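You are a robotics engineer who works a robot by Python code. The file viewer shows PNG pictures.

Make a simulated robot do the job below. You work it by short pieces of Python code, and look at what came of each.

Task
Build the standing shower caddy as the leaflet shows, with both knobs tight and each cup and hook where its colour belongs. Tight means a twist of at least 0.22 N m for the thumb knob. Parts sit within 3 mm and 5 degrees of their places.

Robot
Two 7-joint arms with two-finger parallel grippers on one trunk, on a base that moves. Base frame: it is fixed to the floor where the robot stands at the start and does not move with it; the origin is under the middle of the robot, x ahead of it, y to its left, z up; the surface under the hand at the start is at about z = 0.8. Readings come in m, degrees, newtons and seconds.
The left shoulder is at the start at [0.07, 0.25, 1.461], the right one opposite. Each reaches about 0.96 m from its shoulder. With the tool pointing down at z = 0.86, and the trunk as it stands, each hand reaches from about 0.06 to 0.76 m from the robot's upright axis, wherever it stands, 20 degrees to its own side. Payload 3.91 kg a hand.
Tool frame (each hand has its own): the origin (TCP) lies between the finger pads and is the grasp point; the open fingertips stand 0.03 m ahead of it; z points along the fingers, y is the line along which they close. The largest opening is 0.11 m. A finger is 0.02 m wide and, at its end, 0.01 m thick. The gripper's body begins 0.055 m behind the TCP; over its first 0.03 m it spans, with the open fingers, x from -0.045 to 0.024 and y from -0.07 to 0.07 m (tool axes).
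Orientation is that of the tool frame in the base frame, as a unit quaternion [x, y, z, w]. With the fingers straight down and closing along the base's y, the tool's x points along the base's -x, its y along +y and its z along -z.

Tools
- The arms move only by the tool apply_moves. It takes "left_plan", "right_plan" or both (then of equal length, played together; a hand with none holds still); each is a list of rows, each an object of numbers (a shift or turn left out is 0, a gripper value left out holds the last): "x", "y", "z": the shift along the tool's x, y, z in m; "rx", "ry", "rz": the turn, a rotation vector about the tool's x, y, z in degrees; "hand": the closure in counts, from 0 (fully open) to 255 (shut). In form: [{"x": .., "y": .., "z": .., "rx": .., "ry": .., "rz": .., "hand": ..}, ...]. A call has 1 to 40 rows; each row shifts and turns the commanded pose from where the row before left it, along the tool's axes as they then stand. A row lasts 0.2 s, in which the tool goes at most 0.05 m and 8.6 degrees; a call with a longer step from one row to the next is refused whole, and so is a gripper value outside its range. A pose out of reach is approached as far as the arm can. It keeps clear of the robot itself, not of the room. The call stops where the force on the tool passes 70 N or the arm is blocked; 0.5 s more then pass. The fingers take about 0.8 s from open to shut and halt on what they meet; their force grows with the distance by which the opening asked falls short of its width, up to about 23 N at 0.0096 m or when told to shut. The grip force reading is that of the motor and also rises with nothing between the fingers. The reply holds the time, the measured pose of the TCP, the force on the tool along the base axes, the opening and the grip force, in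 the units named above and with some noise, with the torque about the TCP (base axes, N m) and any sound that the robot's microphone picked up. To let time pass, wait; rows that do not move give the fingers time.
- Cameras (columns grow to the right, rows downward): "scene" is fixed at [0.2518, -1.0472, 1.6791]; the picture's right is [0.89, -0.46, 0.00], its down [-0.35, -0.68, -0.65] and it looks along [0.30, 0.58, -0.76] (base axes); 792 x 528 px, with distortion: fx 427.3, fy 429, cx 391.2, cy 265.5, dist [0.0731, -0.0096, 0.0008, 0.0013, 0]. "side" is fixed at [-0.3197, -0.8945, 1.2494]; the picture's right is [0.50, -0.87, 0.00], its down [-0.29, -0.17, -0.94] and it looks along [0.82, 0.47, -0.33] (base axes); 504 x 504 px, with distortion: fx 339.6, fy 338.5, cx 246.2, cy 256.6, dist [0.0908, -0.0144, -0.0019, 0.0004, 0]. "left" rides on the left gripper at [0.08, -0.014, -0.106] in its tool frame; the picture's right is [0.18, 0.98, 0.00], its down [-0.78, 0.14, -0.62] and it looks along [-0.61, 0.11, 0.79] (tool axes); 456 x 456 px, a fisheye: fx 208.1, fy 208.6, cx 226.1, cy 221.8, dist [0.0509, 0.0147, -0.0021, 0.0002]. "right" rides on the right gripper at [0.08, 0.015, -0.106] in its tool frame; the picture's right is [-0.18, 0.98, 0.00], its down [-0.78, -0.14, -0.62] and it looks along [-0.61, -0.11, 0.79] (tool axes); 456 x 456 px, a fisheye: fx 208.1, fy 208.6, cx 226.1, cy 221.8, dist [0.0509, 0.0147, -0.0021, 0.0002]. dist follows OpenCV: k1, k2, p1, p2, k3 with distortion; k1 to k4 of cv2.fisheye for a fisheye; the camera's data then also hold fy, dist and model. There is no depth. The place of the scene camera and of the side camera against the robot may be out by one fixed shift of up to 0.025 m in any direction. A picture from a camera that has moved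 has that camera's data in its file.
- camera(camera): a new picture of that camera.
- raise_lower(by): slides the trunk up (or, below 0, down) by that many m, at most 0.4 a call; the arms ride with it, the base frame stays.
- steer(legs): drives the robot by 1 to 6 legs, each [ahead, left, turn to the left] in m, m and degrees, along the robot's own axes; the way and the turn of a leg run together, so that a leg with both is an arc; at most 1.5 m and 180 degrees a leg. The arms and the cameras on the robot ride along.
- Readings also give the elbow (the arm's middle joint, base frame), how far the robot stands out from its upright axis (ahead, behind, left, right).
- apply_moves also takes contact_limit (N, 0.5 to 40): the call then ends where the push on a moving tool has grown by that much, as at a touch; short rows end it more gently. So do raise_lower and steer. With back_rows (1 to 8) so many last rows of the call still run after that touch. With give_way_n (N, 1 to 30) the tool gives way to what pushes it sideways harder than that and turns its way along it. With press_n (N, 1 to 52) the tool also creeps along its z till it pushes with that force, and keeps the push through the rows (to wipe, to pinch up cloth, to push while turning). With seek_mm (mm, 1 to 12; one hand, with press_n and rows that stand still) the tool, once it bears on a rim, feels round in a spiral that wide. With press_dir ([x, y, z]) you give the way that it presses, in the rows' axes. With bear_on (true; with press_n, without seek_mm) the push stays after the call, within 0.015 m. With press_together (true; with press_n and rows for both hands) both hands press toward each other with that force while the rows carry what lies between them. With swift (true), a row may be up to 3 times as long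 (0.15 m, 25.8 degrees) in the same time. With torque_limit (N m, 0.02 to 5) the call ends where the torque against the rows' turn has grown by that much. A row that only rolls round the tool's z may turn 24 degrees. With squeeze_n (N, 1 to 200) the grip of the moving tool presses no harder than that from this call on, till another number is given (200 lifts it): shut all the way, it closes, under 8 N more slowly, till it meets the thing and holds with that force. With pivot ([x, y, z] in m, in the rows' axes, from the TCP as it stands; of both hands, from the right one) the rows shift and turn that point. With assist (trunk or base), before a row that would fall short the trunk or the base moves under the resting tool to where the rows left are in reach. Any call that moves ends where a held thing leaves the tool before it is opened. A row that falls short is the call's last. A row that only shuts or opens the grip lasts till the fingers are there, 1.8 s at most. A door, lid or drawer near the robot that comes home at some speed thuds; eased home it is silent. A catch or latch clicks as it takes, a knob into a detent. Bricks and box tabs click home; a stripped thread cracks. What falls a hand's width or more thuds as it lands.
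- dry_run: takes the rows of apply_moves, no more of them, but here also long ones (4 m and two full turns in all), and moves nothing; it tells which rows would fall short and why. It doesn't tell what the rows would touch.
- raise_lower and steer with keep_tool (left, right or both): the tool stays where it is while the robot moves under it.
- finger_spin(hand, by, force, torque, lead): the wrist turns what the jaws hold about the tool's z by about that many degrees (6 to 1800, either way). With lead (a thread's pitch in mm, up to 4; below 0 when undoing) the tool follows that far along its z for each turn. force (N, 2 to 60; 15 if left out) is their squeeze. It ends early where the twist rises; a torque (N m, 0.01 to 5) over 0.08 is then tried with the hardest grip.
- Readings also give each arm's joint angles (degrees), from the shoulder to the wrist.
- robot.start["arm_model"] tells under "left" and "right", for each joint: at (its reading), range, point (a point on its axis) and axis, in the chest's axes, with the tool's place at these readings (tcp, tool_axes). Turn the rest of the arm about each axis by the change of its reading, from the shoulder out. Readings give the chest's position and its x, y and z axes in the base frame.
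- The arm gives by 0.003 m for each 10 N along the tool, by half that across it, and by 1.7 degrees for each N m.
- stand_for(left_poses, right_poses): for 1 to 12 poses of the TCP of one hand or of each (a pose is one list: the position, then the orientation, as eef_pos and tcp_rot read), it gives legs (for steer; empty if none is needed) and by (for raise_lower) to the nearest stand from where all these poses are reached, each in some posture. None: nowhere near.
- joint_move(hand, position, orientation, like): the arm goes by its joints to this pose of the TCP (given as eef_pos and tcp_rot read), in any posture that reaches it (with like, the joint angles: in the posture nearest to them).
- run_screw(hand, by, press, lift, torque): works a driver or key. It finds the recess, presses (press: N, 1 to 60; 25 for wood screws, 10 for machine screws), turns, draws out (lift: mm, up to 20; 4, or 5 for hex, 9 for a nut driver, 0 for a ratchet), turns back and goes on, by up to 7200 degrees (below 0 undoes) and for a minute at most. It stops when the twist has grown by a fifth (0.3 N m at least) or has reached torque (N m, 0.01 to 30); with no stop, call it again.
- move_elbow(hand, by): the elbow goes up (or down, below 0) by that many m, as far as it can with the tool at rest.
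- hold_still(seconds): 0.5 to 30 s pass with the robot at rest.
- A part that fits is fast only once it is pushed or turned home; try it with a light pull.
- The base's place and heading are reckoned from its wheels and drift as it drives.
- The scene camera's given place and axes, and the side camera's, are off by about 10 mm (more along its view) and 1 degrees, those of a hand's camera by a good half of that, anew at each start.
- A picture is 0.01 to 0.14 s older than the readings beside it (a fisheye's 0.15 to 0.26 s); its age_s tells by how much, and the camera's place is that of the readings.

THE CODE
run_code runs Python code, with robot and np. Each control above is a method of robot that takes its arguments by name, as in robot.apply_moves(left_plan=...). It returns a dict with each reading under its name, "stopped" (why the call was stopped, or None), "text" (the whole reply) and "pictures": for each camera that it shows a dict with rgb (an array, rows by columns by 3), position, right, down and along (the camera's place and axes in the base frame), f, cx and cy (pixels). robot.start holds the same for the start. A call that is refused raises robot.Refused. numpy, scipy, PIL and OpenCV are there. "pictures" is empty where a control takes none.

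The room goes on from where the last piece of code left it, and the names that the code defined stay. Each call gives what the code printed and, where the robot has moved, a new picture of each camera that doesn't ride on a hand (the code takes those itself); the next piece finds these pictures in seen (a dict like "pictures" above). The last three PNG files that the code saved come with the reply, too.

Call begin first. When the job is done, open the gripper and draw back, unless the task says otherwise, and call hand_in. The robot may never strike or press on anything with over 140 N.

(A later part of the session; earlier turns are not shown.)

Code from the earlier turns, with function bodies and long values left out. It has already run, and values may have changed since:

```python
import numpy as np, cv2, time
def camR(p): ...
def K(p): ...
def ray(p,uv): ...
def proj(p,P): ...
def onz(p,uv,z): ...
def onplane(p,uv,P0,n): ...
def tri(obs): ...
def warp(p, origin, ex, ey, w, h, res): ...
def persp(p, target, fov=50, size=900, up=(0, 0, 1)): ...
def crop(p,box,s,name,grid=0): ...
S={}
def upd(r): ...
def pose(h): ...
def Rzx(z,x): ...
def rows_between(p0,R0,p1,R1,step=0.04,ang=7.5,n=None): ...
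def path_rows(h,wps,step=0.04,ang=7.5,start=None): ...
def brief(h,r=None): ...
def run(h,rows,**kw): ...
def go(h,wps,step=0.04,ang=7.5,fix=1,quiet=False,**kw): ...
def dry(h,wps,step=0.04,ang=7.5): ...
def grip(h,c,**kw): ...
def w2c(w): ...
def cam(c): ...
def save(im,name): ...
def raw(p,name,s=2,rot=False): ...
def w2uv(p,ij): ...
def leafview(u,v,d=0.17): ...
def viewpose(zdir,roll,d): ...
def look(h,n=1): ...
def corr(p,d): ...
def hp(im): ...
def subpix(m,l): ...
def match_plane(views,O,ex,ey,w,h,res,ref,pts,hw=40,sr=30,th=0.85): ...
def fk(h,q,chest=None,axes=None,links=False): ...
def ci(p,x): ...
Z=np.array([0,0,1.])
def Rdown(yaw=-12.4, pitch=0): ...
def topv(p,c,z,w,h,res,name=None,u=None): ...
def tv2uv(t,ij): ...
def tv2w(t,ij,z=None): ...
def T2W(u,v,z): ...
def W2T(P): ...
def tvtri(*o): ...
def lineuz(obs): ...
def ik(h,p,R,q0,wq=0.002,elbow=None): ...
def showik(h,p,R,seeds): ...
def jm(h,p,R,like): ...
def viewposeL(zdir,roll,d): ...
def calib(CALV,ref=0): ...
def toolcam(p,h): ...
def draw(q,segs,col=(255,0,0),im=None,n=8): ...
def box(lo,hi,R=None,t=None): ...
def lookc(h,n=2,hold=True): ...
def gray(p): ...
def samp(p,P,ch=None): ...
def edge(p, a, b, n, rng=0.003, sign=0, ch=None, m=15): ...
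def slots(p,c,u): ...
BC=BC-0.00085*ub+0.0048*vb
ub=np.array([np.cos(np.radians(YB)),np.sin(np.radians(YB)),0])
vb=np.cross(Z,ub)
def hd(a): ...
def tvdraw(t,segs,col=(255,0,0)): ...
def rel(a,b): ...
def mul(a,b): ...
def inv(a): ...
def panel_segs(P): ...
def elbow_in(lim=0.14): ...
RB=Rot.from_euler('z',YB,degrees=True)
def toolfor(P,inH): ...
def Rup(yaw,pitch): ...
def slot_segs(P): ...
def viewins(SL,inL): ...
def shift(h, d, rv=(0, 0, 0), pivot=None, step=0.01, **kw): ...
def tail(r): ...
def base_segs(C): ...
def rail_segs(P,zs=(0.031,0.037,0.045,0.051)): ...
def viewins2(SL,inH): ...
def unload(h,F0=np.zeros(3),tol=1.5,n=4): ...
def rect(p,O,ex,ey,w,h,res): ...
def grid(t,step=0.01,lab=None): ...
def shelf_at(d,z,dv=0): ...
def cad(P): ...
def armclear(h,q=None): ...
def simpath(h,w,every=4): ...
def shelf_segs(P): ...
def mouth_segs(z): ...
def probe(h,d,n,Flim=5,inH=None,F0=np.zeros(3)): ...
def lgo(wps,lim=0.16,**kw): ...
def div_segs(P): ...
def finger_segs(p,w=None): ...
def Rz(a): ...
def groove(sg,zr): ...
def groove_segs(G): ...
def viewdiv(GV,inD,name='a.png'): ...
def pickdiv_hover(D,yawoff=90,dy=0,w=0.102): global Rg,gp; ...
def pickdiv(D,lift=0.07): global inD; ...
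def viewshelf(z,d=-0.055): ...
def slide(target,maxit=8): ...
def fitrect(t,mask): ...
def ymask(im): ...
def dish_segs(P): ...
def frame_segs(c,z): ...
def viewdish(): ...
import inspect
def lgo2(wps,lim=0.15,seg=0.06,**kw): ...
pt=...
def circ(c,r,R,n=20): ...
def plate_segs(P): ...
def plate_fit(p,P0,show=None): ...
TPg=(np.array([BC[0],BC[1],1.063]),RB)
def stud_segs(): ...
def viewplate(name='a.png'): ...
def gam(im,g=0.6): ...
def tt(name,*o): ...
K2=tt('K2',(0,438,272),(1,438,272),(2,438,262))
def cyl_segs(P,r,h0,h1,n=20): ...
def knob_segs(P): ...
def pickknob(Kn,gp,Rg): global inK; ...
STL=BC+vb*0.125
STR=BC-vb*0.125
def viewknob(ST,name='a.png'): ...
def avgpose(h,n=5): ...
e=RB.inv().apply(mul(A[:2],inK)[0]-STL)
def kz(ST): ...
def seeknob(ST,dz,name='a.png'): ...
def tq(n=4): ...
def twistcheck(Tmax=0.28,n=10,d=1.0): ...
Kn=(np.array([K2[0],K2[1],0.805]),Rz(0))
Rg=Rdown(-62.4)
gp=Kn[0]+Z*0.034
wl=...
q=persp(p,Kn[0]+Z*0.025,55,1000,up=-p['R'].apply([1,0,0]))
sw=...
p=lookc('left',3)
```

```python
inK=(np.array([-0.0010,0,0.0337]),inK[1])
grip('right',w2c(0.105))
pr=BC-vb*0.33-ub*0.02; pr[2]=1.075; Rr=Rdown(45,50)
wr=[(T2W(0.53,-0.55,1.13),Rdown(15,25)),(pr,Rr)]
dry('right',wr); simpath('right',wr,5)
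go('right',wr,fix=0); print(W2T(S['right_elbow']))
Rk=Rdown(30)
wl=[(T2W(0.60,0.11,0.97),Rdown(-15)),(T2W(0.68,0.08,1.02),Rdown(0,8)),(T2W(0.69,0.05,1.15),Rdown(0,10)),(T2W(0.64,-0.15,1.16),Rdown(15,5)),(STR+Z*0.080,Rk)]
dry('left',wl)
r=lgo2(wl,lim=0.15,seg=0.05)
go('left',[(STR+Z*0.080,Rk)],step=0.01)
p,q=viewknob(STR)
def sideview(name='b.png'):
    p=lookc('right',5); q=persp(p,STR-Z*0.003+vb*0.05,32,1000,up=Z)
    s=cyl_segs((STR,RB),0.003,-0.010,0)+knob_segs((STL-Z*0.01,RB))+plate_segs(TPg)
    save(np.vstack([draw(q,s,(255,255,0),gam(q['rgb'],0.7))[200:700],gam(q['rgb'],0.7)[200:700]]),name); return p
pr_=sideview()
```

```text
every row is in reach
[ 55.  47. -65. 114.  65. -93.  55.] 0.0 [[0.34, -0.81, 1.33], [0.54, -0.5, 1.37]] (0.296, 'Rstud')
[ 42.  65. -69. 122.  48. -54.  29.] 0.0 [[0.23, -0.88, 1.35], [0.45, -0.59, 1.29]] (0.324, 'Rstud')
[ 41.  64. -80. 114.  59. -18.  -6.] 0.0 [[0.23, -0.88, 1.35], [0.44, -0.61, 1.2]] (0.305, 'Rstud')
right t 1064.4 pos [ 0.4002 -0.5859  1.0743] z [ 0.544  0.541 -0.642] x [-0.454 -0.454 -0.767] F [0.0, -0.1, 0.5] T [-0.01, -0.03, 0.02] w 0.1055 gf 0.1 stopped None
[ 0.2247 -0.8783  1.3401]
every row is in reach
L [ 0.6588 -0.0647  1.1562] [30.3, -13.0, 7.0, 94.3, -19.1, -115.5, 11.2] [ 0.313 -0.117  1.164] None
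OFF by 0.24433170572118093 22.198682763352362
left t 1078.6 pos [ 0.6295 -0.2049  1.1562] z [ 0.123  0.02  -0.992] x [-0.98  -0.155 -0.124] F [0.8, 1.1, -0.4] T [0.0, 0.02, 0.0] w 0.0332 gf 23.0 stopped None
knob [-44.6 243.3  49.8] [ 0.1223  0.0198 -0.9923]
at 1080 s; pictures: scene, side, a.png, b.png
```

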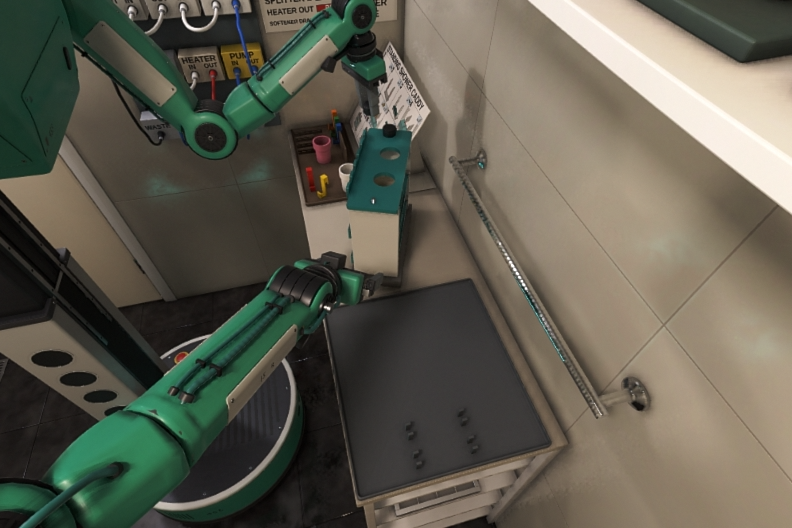

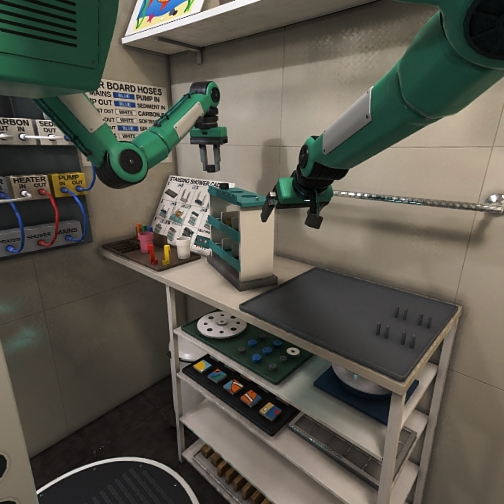

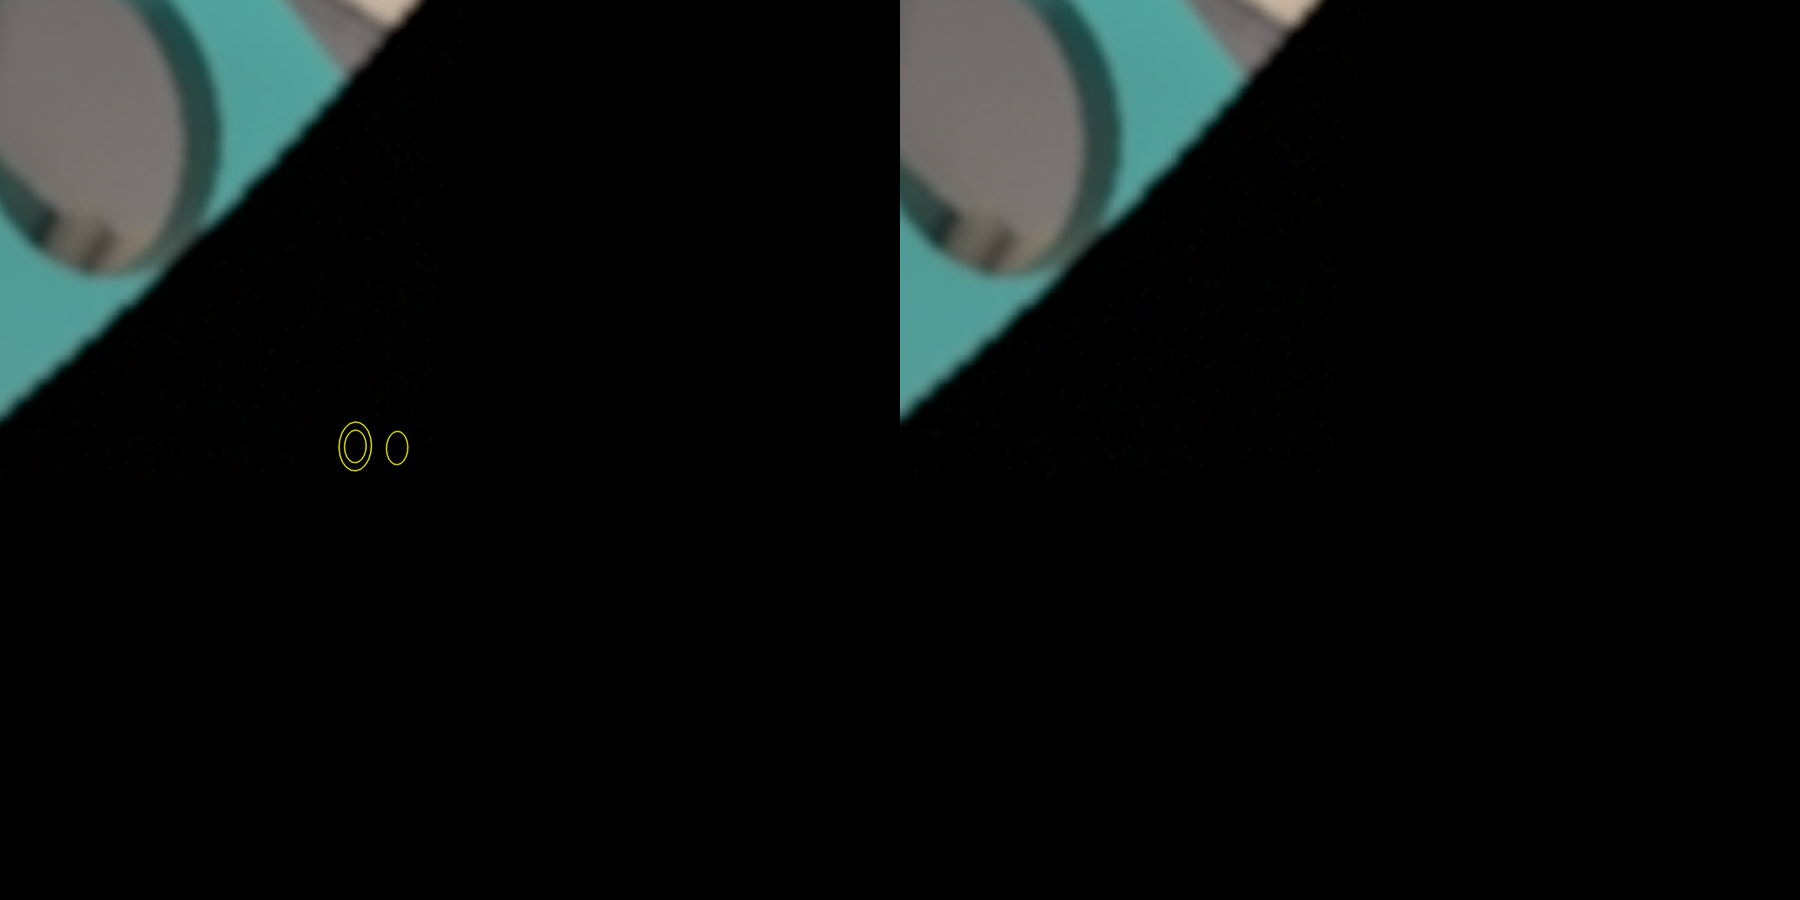

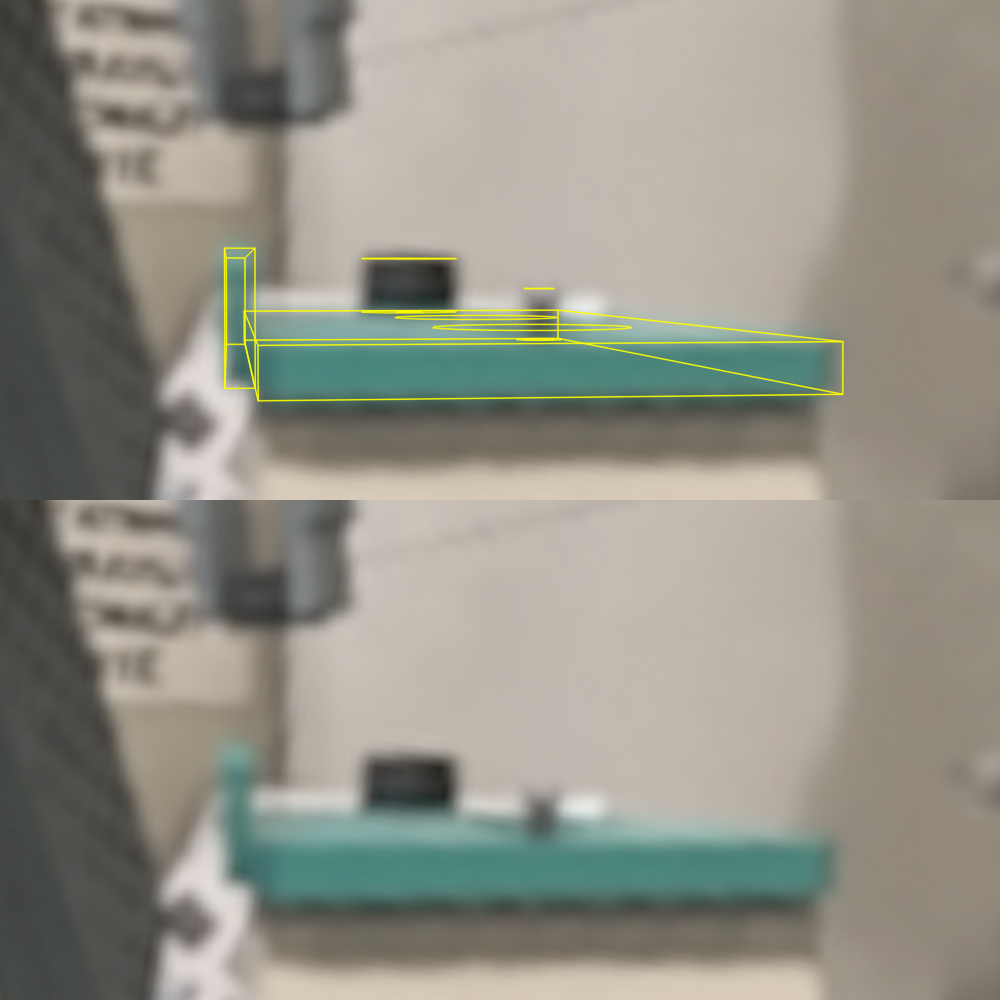

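```python
print(S['text'][-200:])
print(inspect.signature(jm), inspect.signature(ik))
q0=np.array(S['left_joint angles'])
pt=T2W(0.64,-0.15,1.17); Rt2=Rdown(20,8)
q1,e=ik('left',pt,Rt2,np.array([47.4,20.6,-37.5,78.5,42.1,-107.4,73.3]),0.02); print(q1.round(0),e)
for f in np.linspace(0,1,7):
    q=q0+(q1-q0)*f; o=fk('left',q); print(W2T(o[0]).round(3),o[1].apply([0,0,1]).round(2),W2T(fk('left',q,links=True))[3].round(2))
dry('left',[(pt,Rt2)])
```

```text
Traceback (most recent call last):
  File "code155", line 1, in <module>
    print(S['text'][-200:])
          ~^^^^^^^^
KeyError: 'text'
at 1080 s; pictures: none, as the robot has not moved
```

```python
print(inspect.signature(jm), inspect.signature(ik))
q0=np.array(S['left_joint angles'])
pt=T2W(0.64,-0.15,1.17); Rt2=Rdown(20,8)
q1,e=ik('left',pt,Rt2,np.array([47.4,20.6,-37.5,78.5,42.1,-107.4,73.3]),0.02); print(q0,q1.round(0),e)
for f in np.linspace(0,1,7):
    q=q0+(q1-q0)*f; o=fk('left',q); print(W2T(o[0]).round(3),o[1].apply([0,0,1]).round(2),W2T(fk('left',q,links=True))[3].round(2))
dry('left',[(pt,Rt2)])
```

```text
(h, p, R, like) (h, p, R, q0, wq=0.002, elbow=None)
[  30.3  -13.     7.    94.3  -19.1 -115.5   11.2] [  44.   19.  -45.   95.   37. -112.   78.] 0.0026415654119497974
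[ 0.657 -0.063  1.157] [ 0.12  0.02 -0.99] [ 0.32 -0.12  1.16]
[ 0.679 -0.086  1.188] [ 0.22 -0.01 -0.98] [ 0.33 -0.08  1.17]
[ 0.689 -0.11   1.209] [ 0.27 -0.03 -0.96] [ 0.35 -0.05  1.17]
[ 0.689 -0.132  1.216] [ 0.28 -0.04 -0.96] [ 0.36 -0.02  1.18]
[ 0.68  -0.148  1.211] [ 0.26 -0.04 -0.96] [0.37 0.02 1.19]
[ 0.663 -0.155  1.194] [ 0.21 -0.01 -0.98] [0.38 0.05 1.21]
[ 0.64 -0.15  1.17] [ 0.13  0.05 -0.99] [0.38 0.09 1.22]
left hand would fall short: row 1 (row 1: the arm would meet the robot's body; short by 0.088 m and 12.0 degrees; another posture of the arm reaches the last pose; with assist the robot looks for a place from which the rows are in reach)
at 1080 s; pictures: scene, side
```

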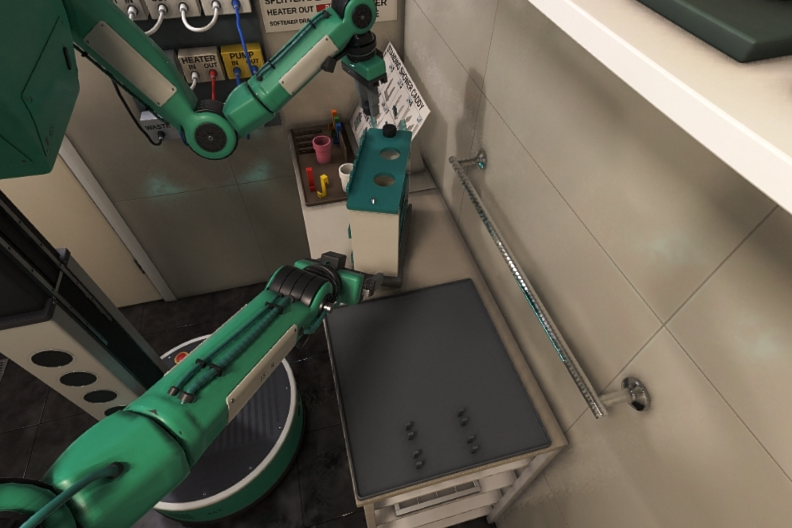

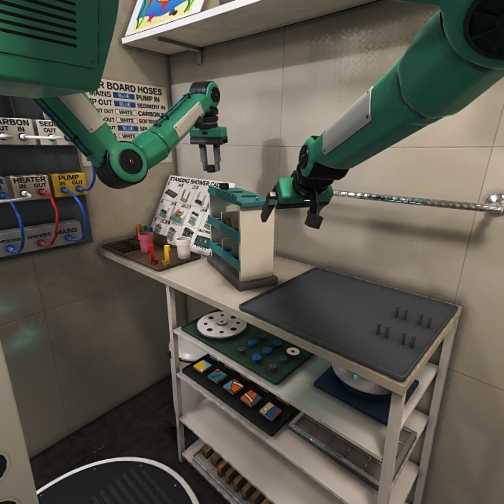

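```python
r=jm('left',pt,Rt2,q1.tolist()); brief('left'); print(S['left_joint angles'],W2T(S['left_elbow']))
dry('left',[(STR+Z*0.080,Rk)])
go('left',[(STR+Z*0.080,Rk)],step=0.025); print(S['left_joint angles'],W2T(S['left_elbow']))
p,q=viewknob(STR); pr_=sideview()
```

```text
Traceback (most recent call last):
  File "code157", line 1, in <module>
    r=jm('left',pt,Rt2,q1.tolist()); brief('left'); print(S['left_joint angles'],W2T(S['left_elbow']))
  File "code24", line 3, in jm
    r=upd(robot.joint_move(hand=h,position=[float(x) for x in p],orientation=[float(x) for x in R.as_quat()],like=[float(x) for x in like]))
          ~~~~~~~~~~~~~~~~^^^^^^^^^^^^^^^^^^^^^^^^^^^^^^^^^^^^^^^^^^^^^^^^^^^^^^^^^^^^^^^^^^^^^^^^^^^^^^^^^^^^^^^^^^^^^^^^^^^^^^^^^^^^^^^^^
Refused: it found no way there; nothing moved
at 1080 s; pictures: scene, side
```

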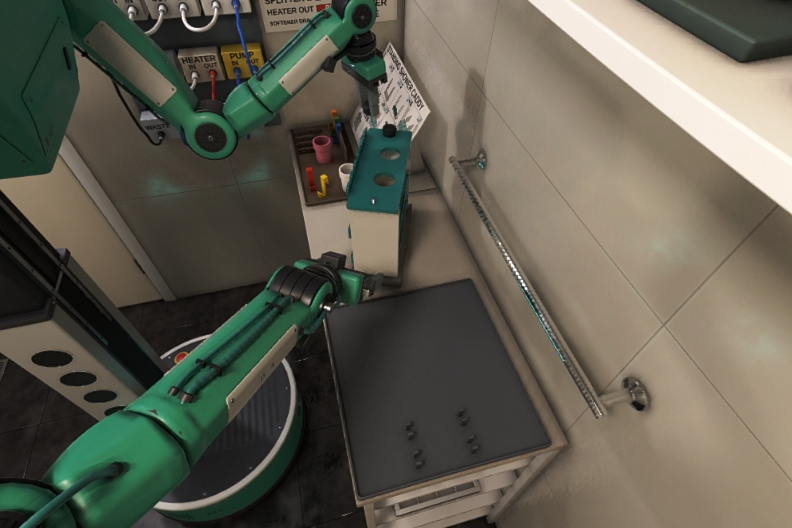

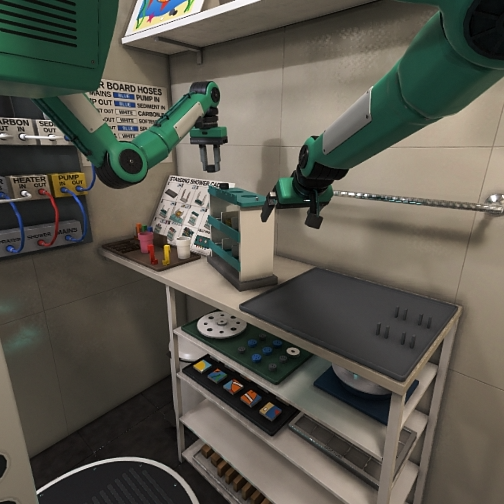

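```python
w1=[(T2W(0.67,0.02,1.16),Rdown(10,24))]
dry('left',w1)
go('left',w1,step=0.02,fix=0); print(S['left_joint angles'],W2T(S['left_elbow']))
q0=np.array(S['left_joint angles'])
pt=T2W(0.66,-0.08,1.18); Rt2=Rdown(20,18)
q1,e=ik('left',pt,Rt2,np.array([47.4,24,-45,78.5,42.1,-100,73.3]),0.02); print(q0,q1.round(0),e)
for f in np.linspace(0,1,5):
    q=q0+(q1-q0)*f; o=fk('left',q); print(W2T(o[0]).round(3),o[1].apply([0,0,1]).round(2),W2T(fk('left',q,links=True))[3].round(2))
```

```text
every row is in reach
left t 1081.1 pos [ 0.66   -0.1221  1.1591] z [ 0.403  0.064 -0.913] x [-0.9   -0.155 -0.408] F [-0.3, -0.3, -1.3] T [0.0, -0.04, 0.0] w 0.0332 gf 23.5 stopped None
[25.0, -6.6, 9.6, 101.5, -15.6, -100.8, 7.7] [ 0.2862 -0.0716  1.1376]
[  25.    -6.6    9.6  101.5  -15.6 -100.8    7.7] [  47.   29.  -49.   99.   35. -105.   77.] 0.003050466916525962
[0.667 0.023 1.159] [ 0.4   0.06 -0.91] [ 0.29 -0.07  1.14]
[ 0.704 -0.032  1.217] [ 0.5  -0.02 -0.87] [ 0.32 -0.02  1.16]
[ 0.709 -0.079  1.236] [ 0.49 -0.05 -0.87] [0.35 0.04 1.18]
[ 0.692 -0.098  1.219] [ 0.42 -0.01 -0.91] [0.36 0.1  1.21]
[ 0.66 -0.08  1.18] [ 0.29  0.11 -0.95] [0.37 0.15 1.25]
at 1081 s; pictures: scene, side
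```

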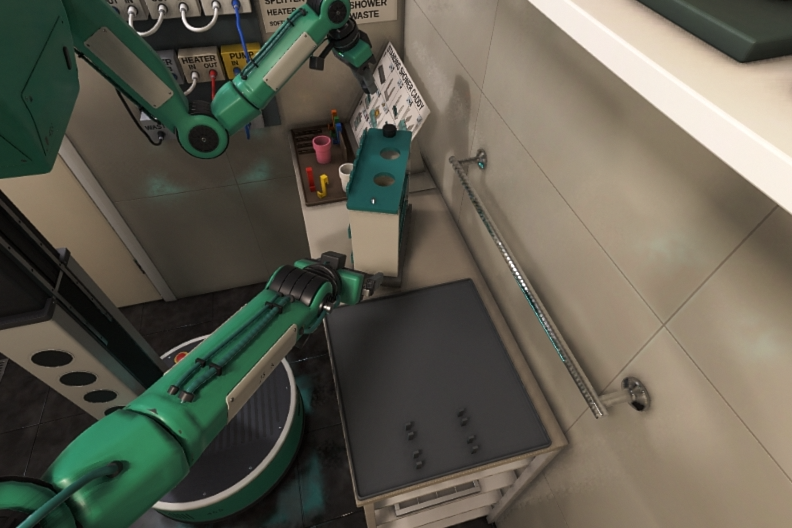

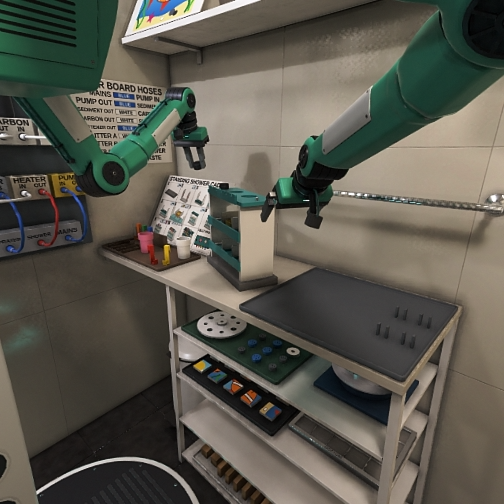

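```python
pt=T2W(0.66,-0.10,1.18); q1,e=ik('left',pt,Rt2,np.array([45,20,-42,95,33,-105,73.3]),0.02); print(q1)
r=jm('left',pt,Rt2,q1.tolist()); brief('left'); print(S['left_joint angles'],W2T(S['left_elbow']))
dry('left',[(STR+Z*0.080,Rk)])
```

```text
[  43.9226   23.6463  -44.4714   98.0687   29.6788 -108.5252   74.2074]
left t 1083.3 pos [ 0.6224 -0.2396  1.1799] z [ 0.291  0.103 -0.951] x [-0.894 -0.325 -0.308] F [-0.6, 0.1, 0.2] T [-0.02, -0.03, 0.0] w 0.0332 gf 22.9 stopped None
[42.4, 23.1, -42.4, 99.0, 28.2, -109.3, 72.8] [0.3632 0.1167 1.2281]
left t 1083.3 pos [ 0.6224 -0.2396  1.1799] z [ 0.291  0.103 -0.951] x [-0.894 -0.325 -0.308] F [-0.6, 0.1, 0.2] T [-0.02, -0.03, 0.0] w 0.0332 gf 22.9 stopped None
[42.4, 23.1, -42.4, 99.0, 28.2, -109.3, 72.8] [0.3632 0.1167 1.2281]
every row is in reach
at 1083 s; pictures: scene, side
```

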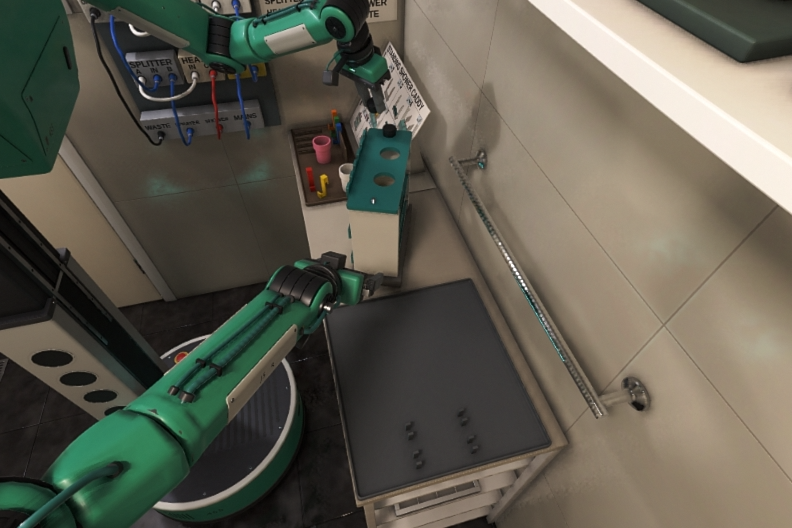

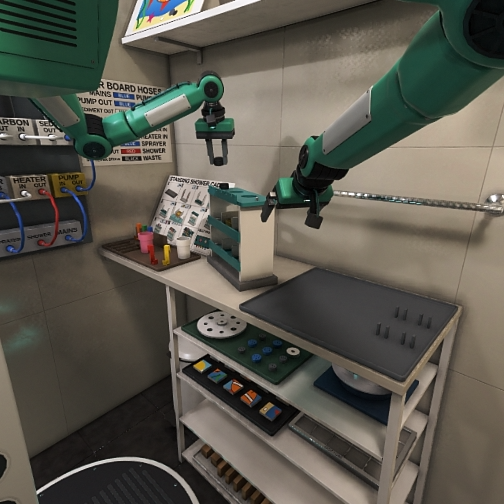

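```python
go('left',[(STR+Z*0.080,Rk)],step=0.025); print(S['left_joint angles'],W2T(S['left_elbow']))
p,q=viewknob(STR); pr_=sideview()
```

```text
left t 1085.6 pos [ 0.5334 -0.4291  1.1534] z [-0.001  0.004 -1.   ] x [-0.865 -0.502 -0.001] F [1.2, 0.4, -0.5] T [0.0, 0.0, -0.02] w 0.0332 gf 23.1 stopped None
[53.2, 7.7, -60.8, 85.0, 49.7, -105.6, 104.4] [0.4223 0.0083 1.2596]
knob [ 1.1  0.4 46.5] [ 0.0008  0.0049 -1.    ]
at 1087 s; pictures: scene, side, a.png, b.png
```

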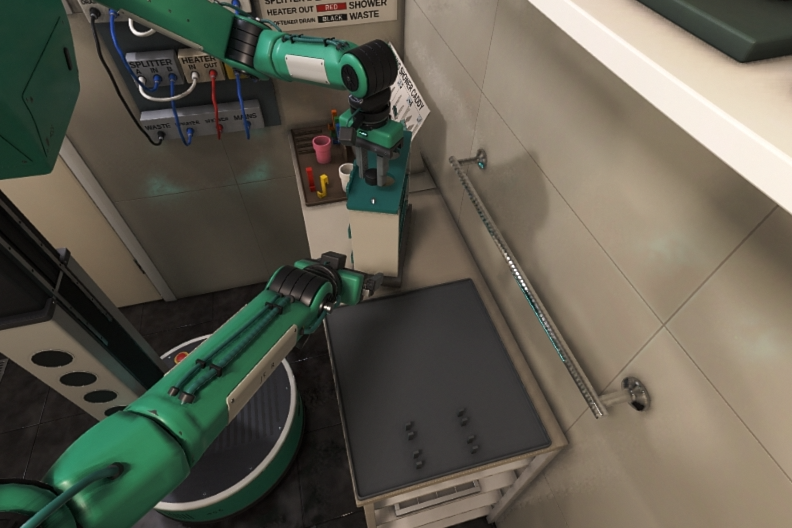

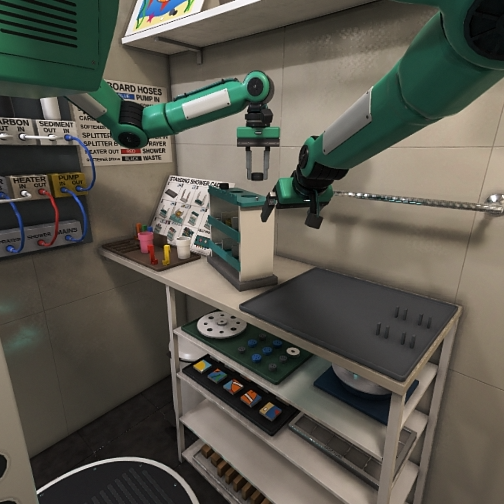

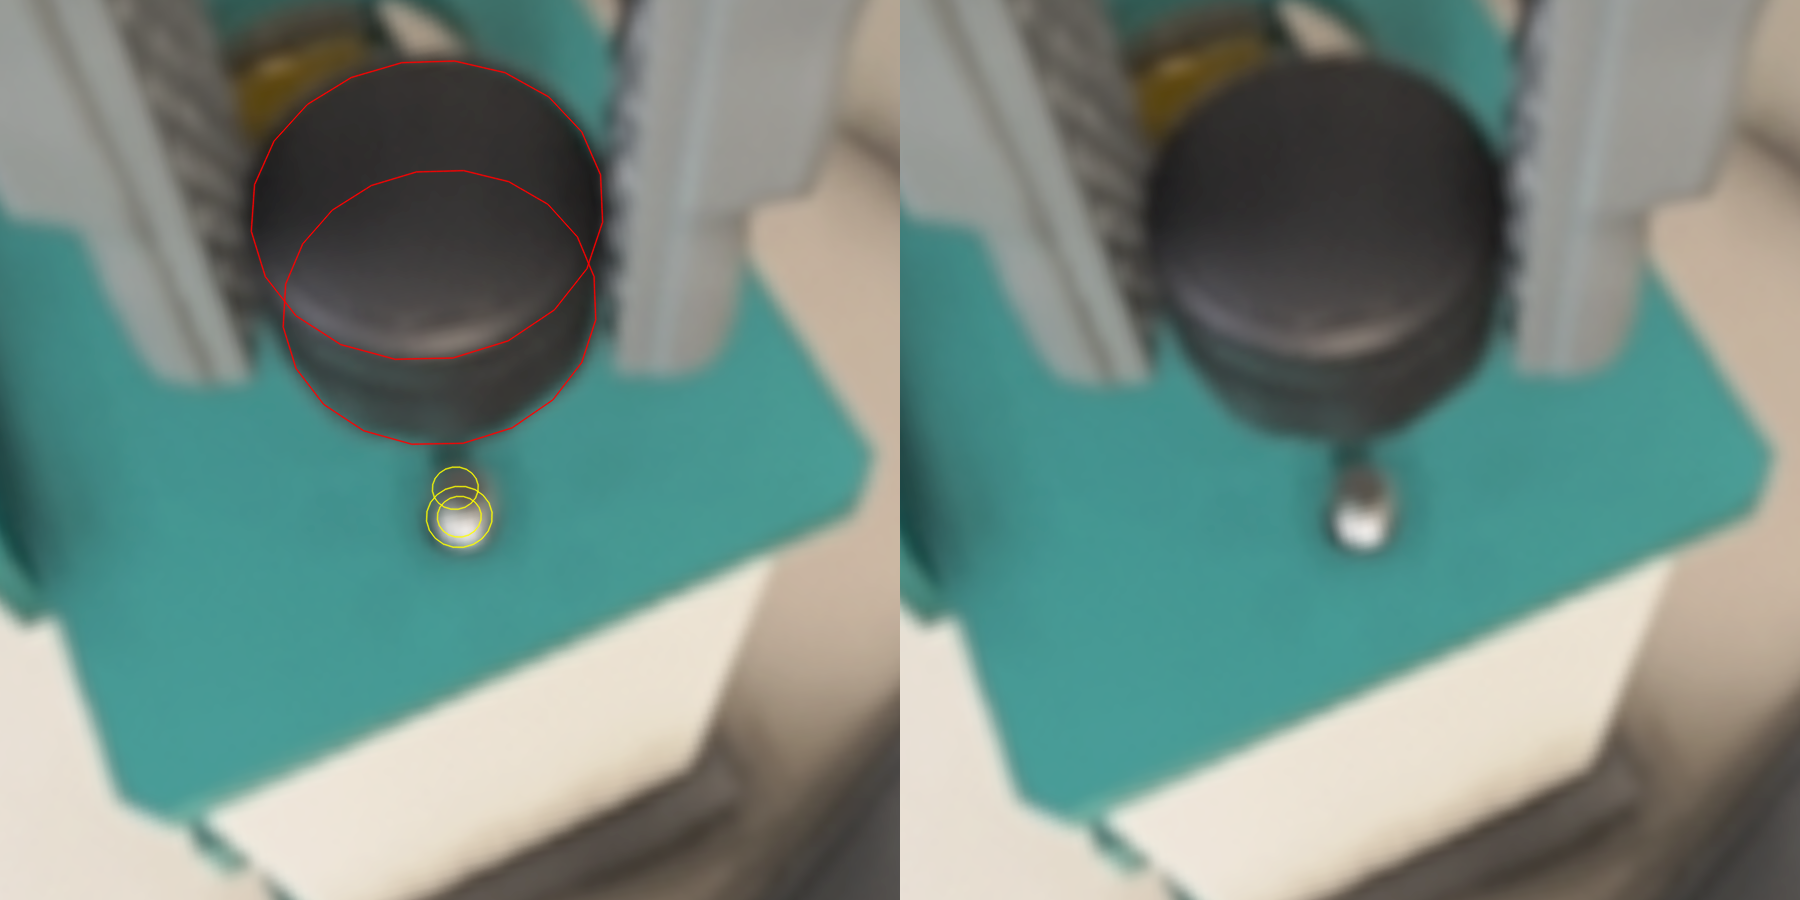

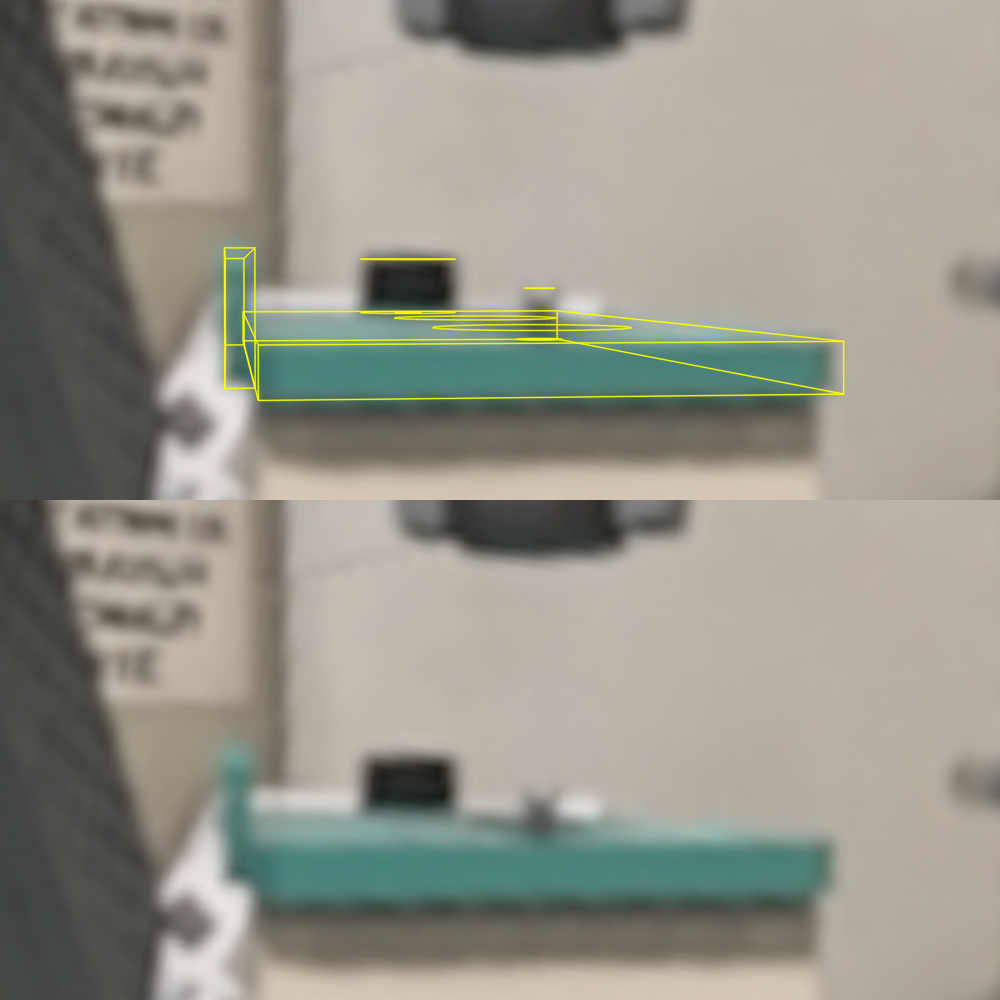

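```python
tgt=STR+ub*0.0007-vb*0.0004; tk=tgt-Rk.apply(inK[0])
go('left',[(tk+Z*0.006,Rk)],step=0.008,fix=2); kz(STR)
pr_=sideview('a.png')
r=shift('left',-Z*0.016,step=0.001,contact_limit=2.5); kz(STR)
pr_=sideview()
```

```text
left t 1088.1 pos [ 0.5329 -0.431   1.1125] z [-0.006 -0.002 -1.   ] x [-0.866 -0.5    0.006] F [-0.4, -0.4, -0.1] T [-0.03, 0.04, 0.01] w 0.0332 gf 23.3 stopped None
knob [ 1.5 -0.6  5.8] F None T [-0.03, 0.04, 0.01] j7 102.6 w 0.0332 None
STOPPED: stopped in row 12 (left hand): the force on the tool changed by as much as was asked; the commanded pose now lies on the row's line, as far along as the tool got
knob [ 1.   0.1 -6.1] F None T [0.0, 0.06, 0.05] j7 102.6 w 0.0332 stopped in row 12 (left hand): the force on the tool changed by as much as was asked; the commanded pose now lies on the row's line, as far along as the tool got
at 1092 s; pictures: scene, side, a.png, b.png
```

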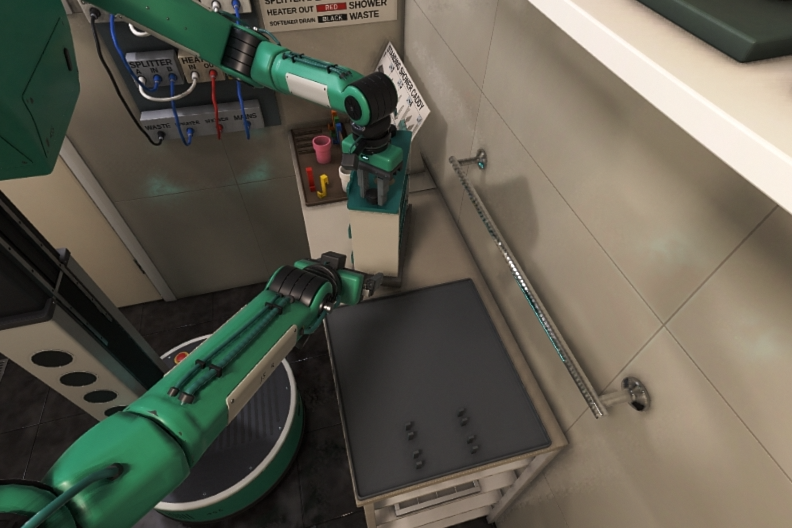

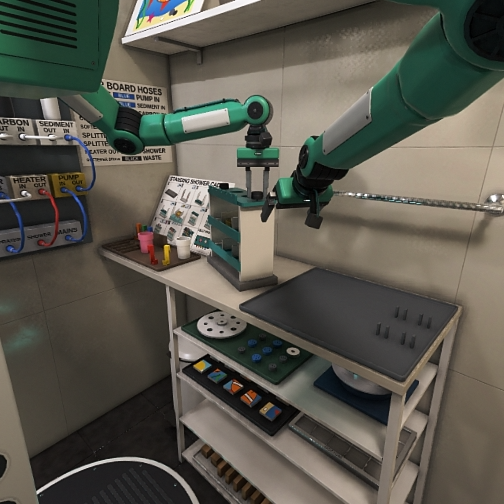

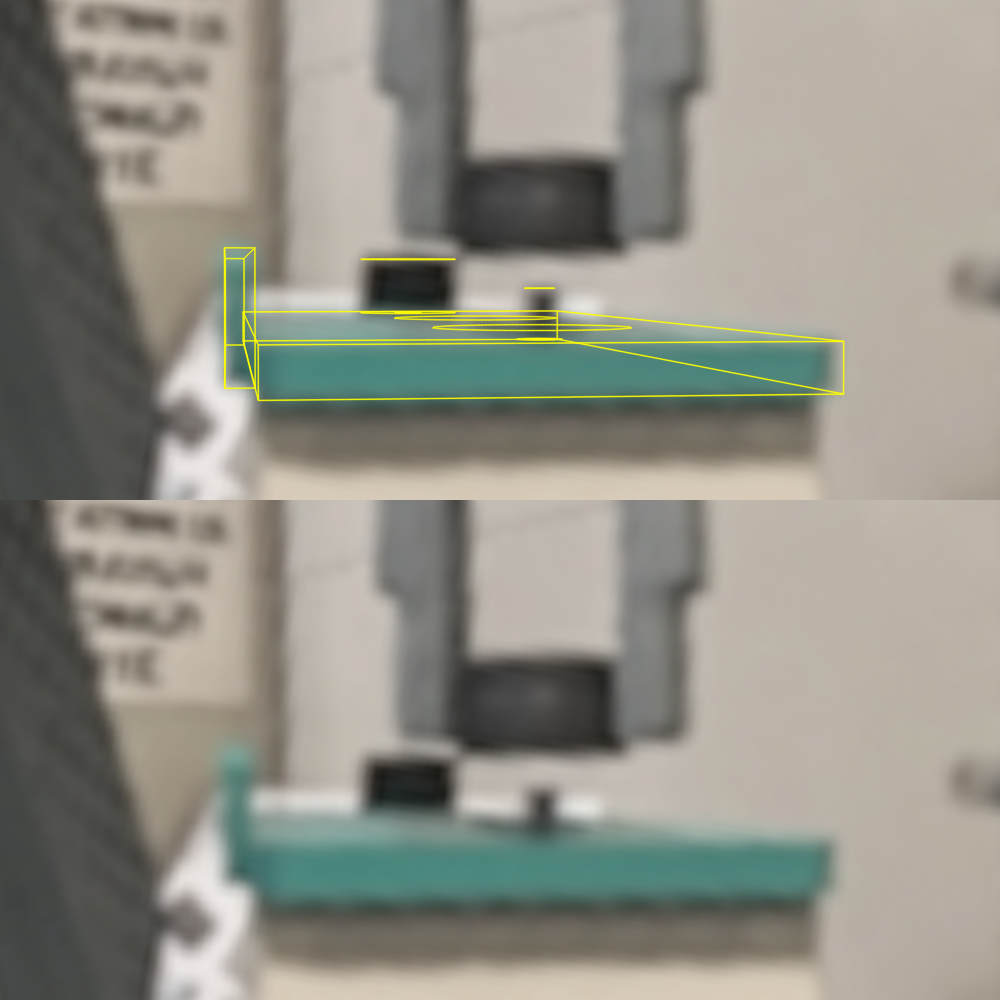

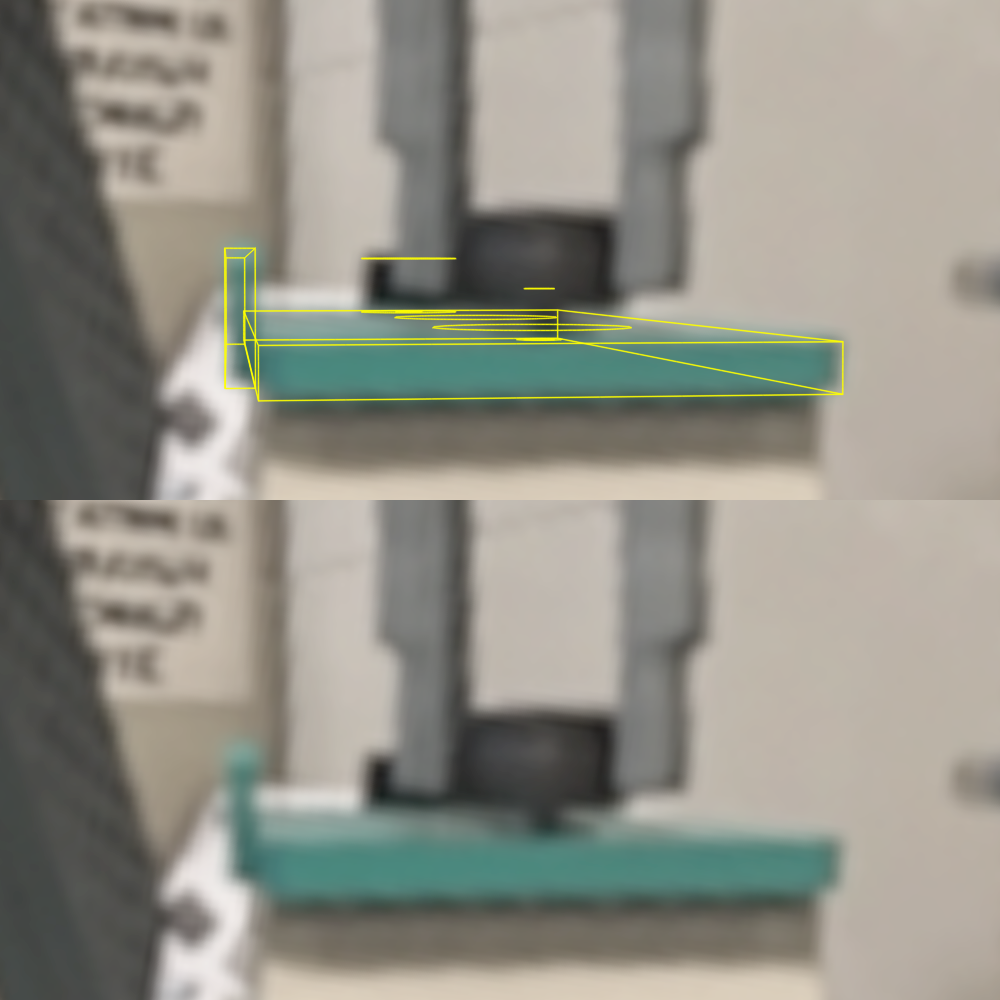

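```python
shift('left',-ub*0.0007)
rows=[{}]*3+[{'rz':12}]*15
r=upd(robot.apply_moves(left_plan=rows,press_n=4,torque_limit=0.15,pivot=[-0.001,0,0])); kz(STR); print(r['left_wrist_force'],W2T(S['left_elbow']))
unload('left',tol=1.0,n=5)
grip('left',w2c(0.046)); brief('left')
p=lookc('left',4); c=STR-Z*0.005
q=persp(p,c+Z*0.009,30,800,up=-p['R'].apply([1,0,0])); a1=draw(q,knob_segs((c,RB)),im=gam(q['rgb'],0.7))
upd(robot.apply_moves(left_plan=[{'rz':-15}]*10,pivot=[-0.001,0,0]))
p=lookc('left',4); q=persp(p,c+Z*0.009,30,800,up=-p['R'].apply([1,0,0])); a2=draw(q,knob_segs((c,RB)),im=gam(q['rgb'],0.7))
save(np.hstack([a1,a2]),'a.png'); print(RB.inv().apply(p['tp']-STR)*1000); pr_=sideview()
```

```text
knob [ 0.3 -0.6 -6.6] F None T [-0.05, -0.02, 0.07] j7 -68.5 w 0.0332 None
[1.3, -0.6, 5.9] [0.4616 0.0334 1.329 ]
force [-1.26  1.11 -0.8 ]
left t 1101.4 pos [ 0.5358 -0.4294  1.0999] z [-0.004 -0.001 -1.   ] x [ 0.866  0.5   -0.004] F [-0.3, 0.4, -0.2] T [-0.02, 0.0, -0.02] w 0.046 gf 0.1 stopped None
[-0.5146 -0.0652 27.0544]
at 1105 s; pictures: scene, side, a.png, b.png
```

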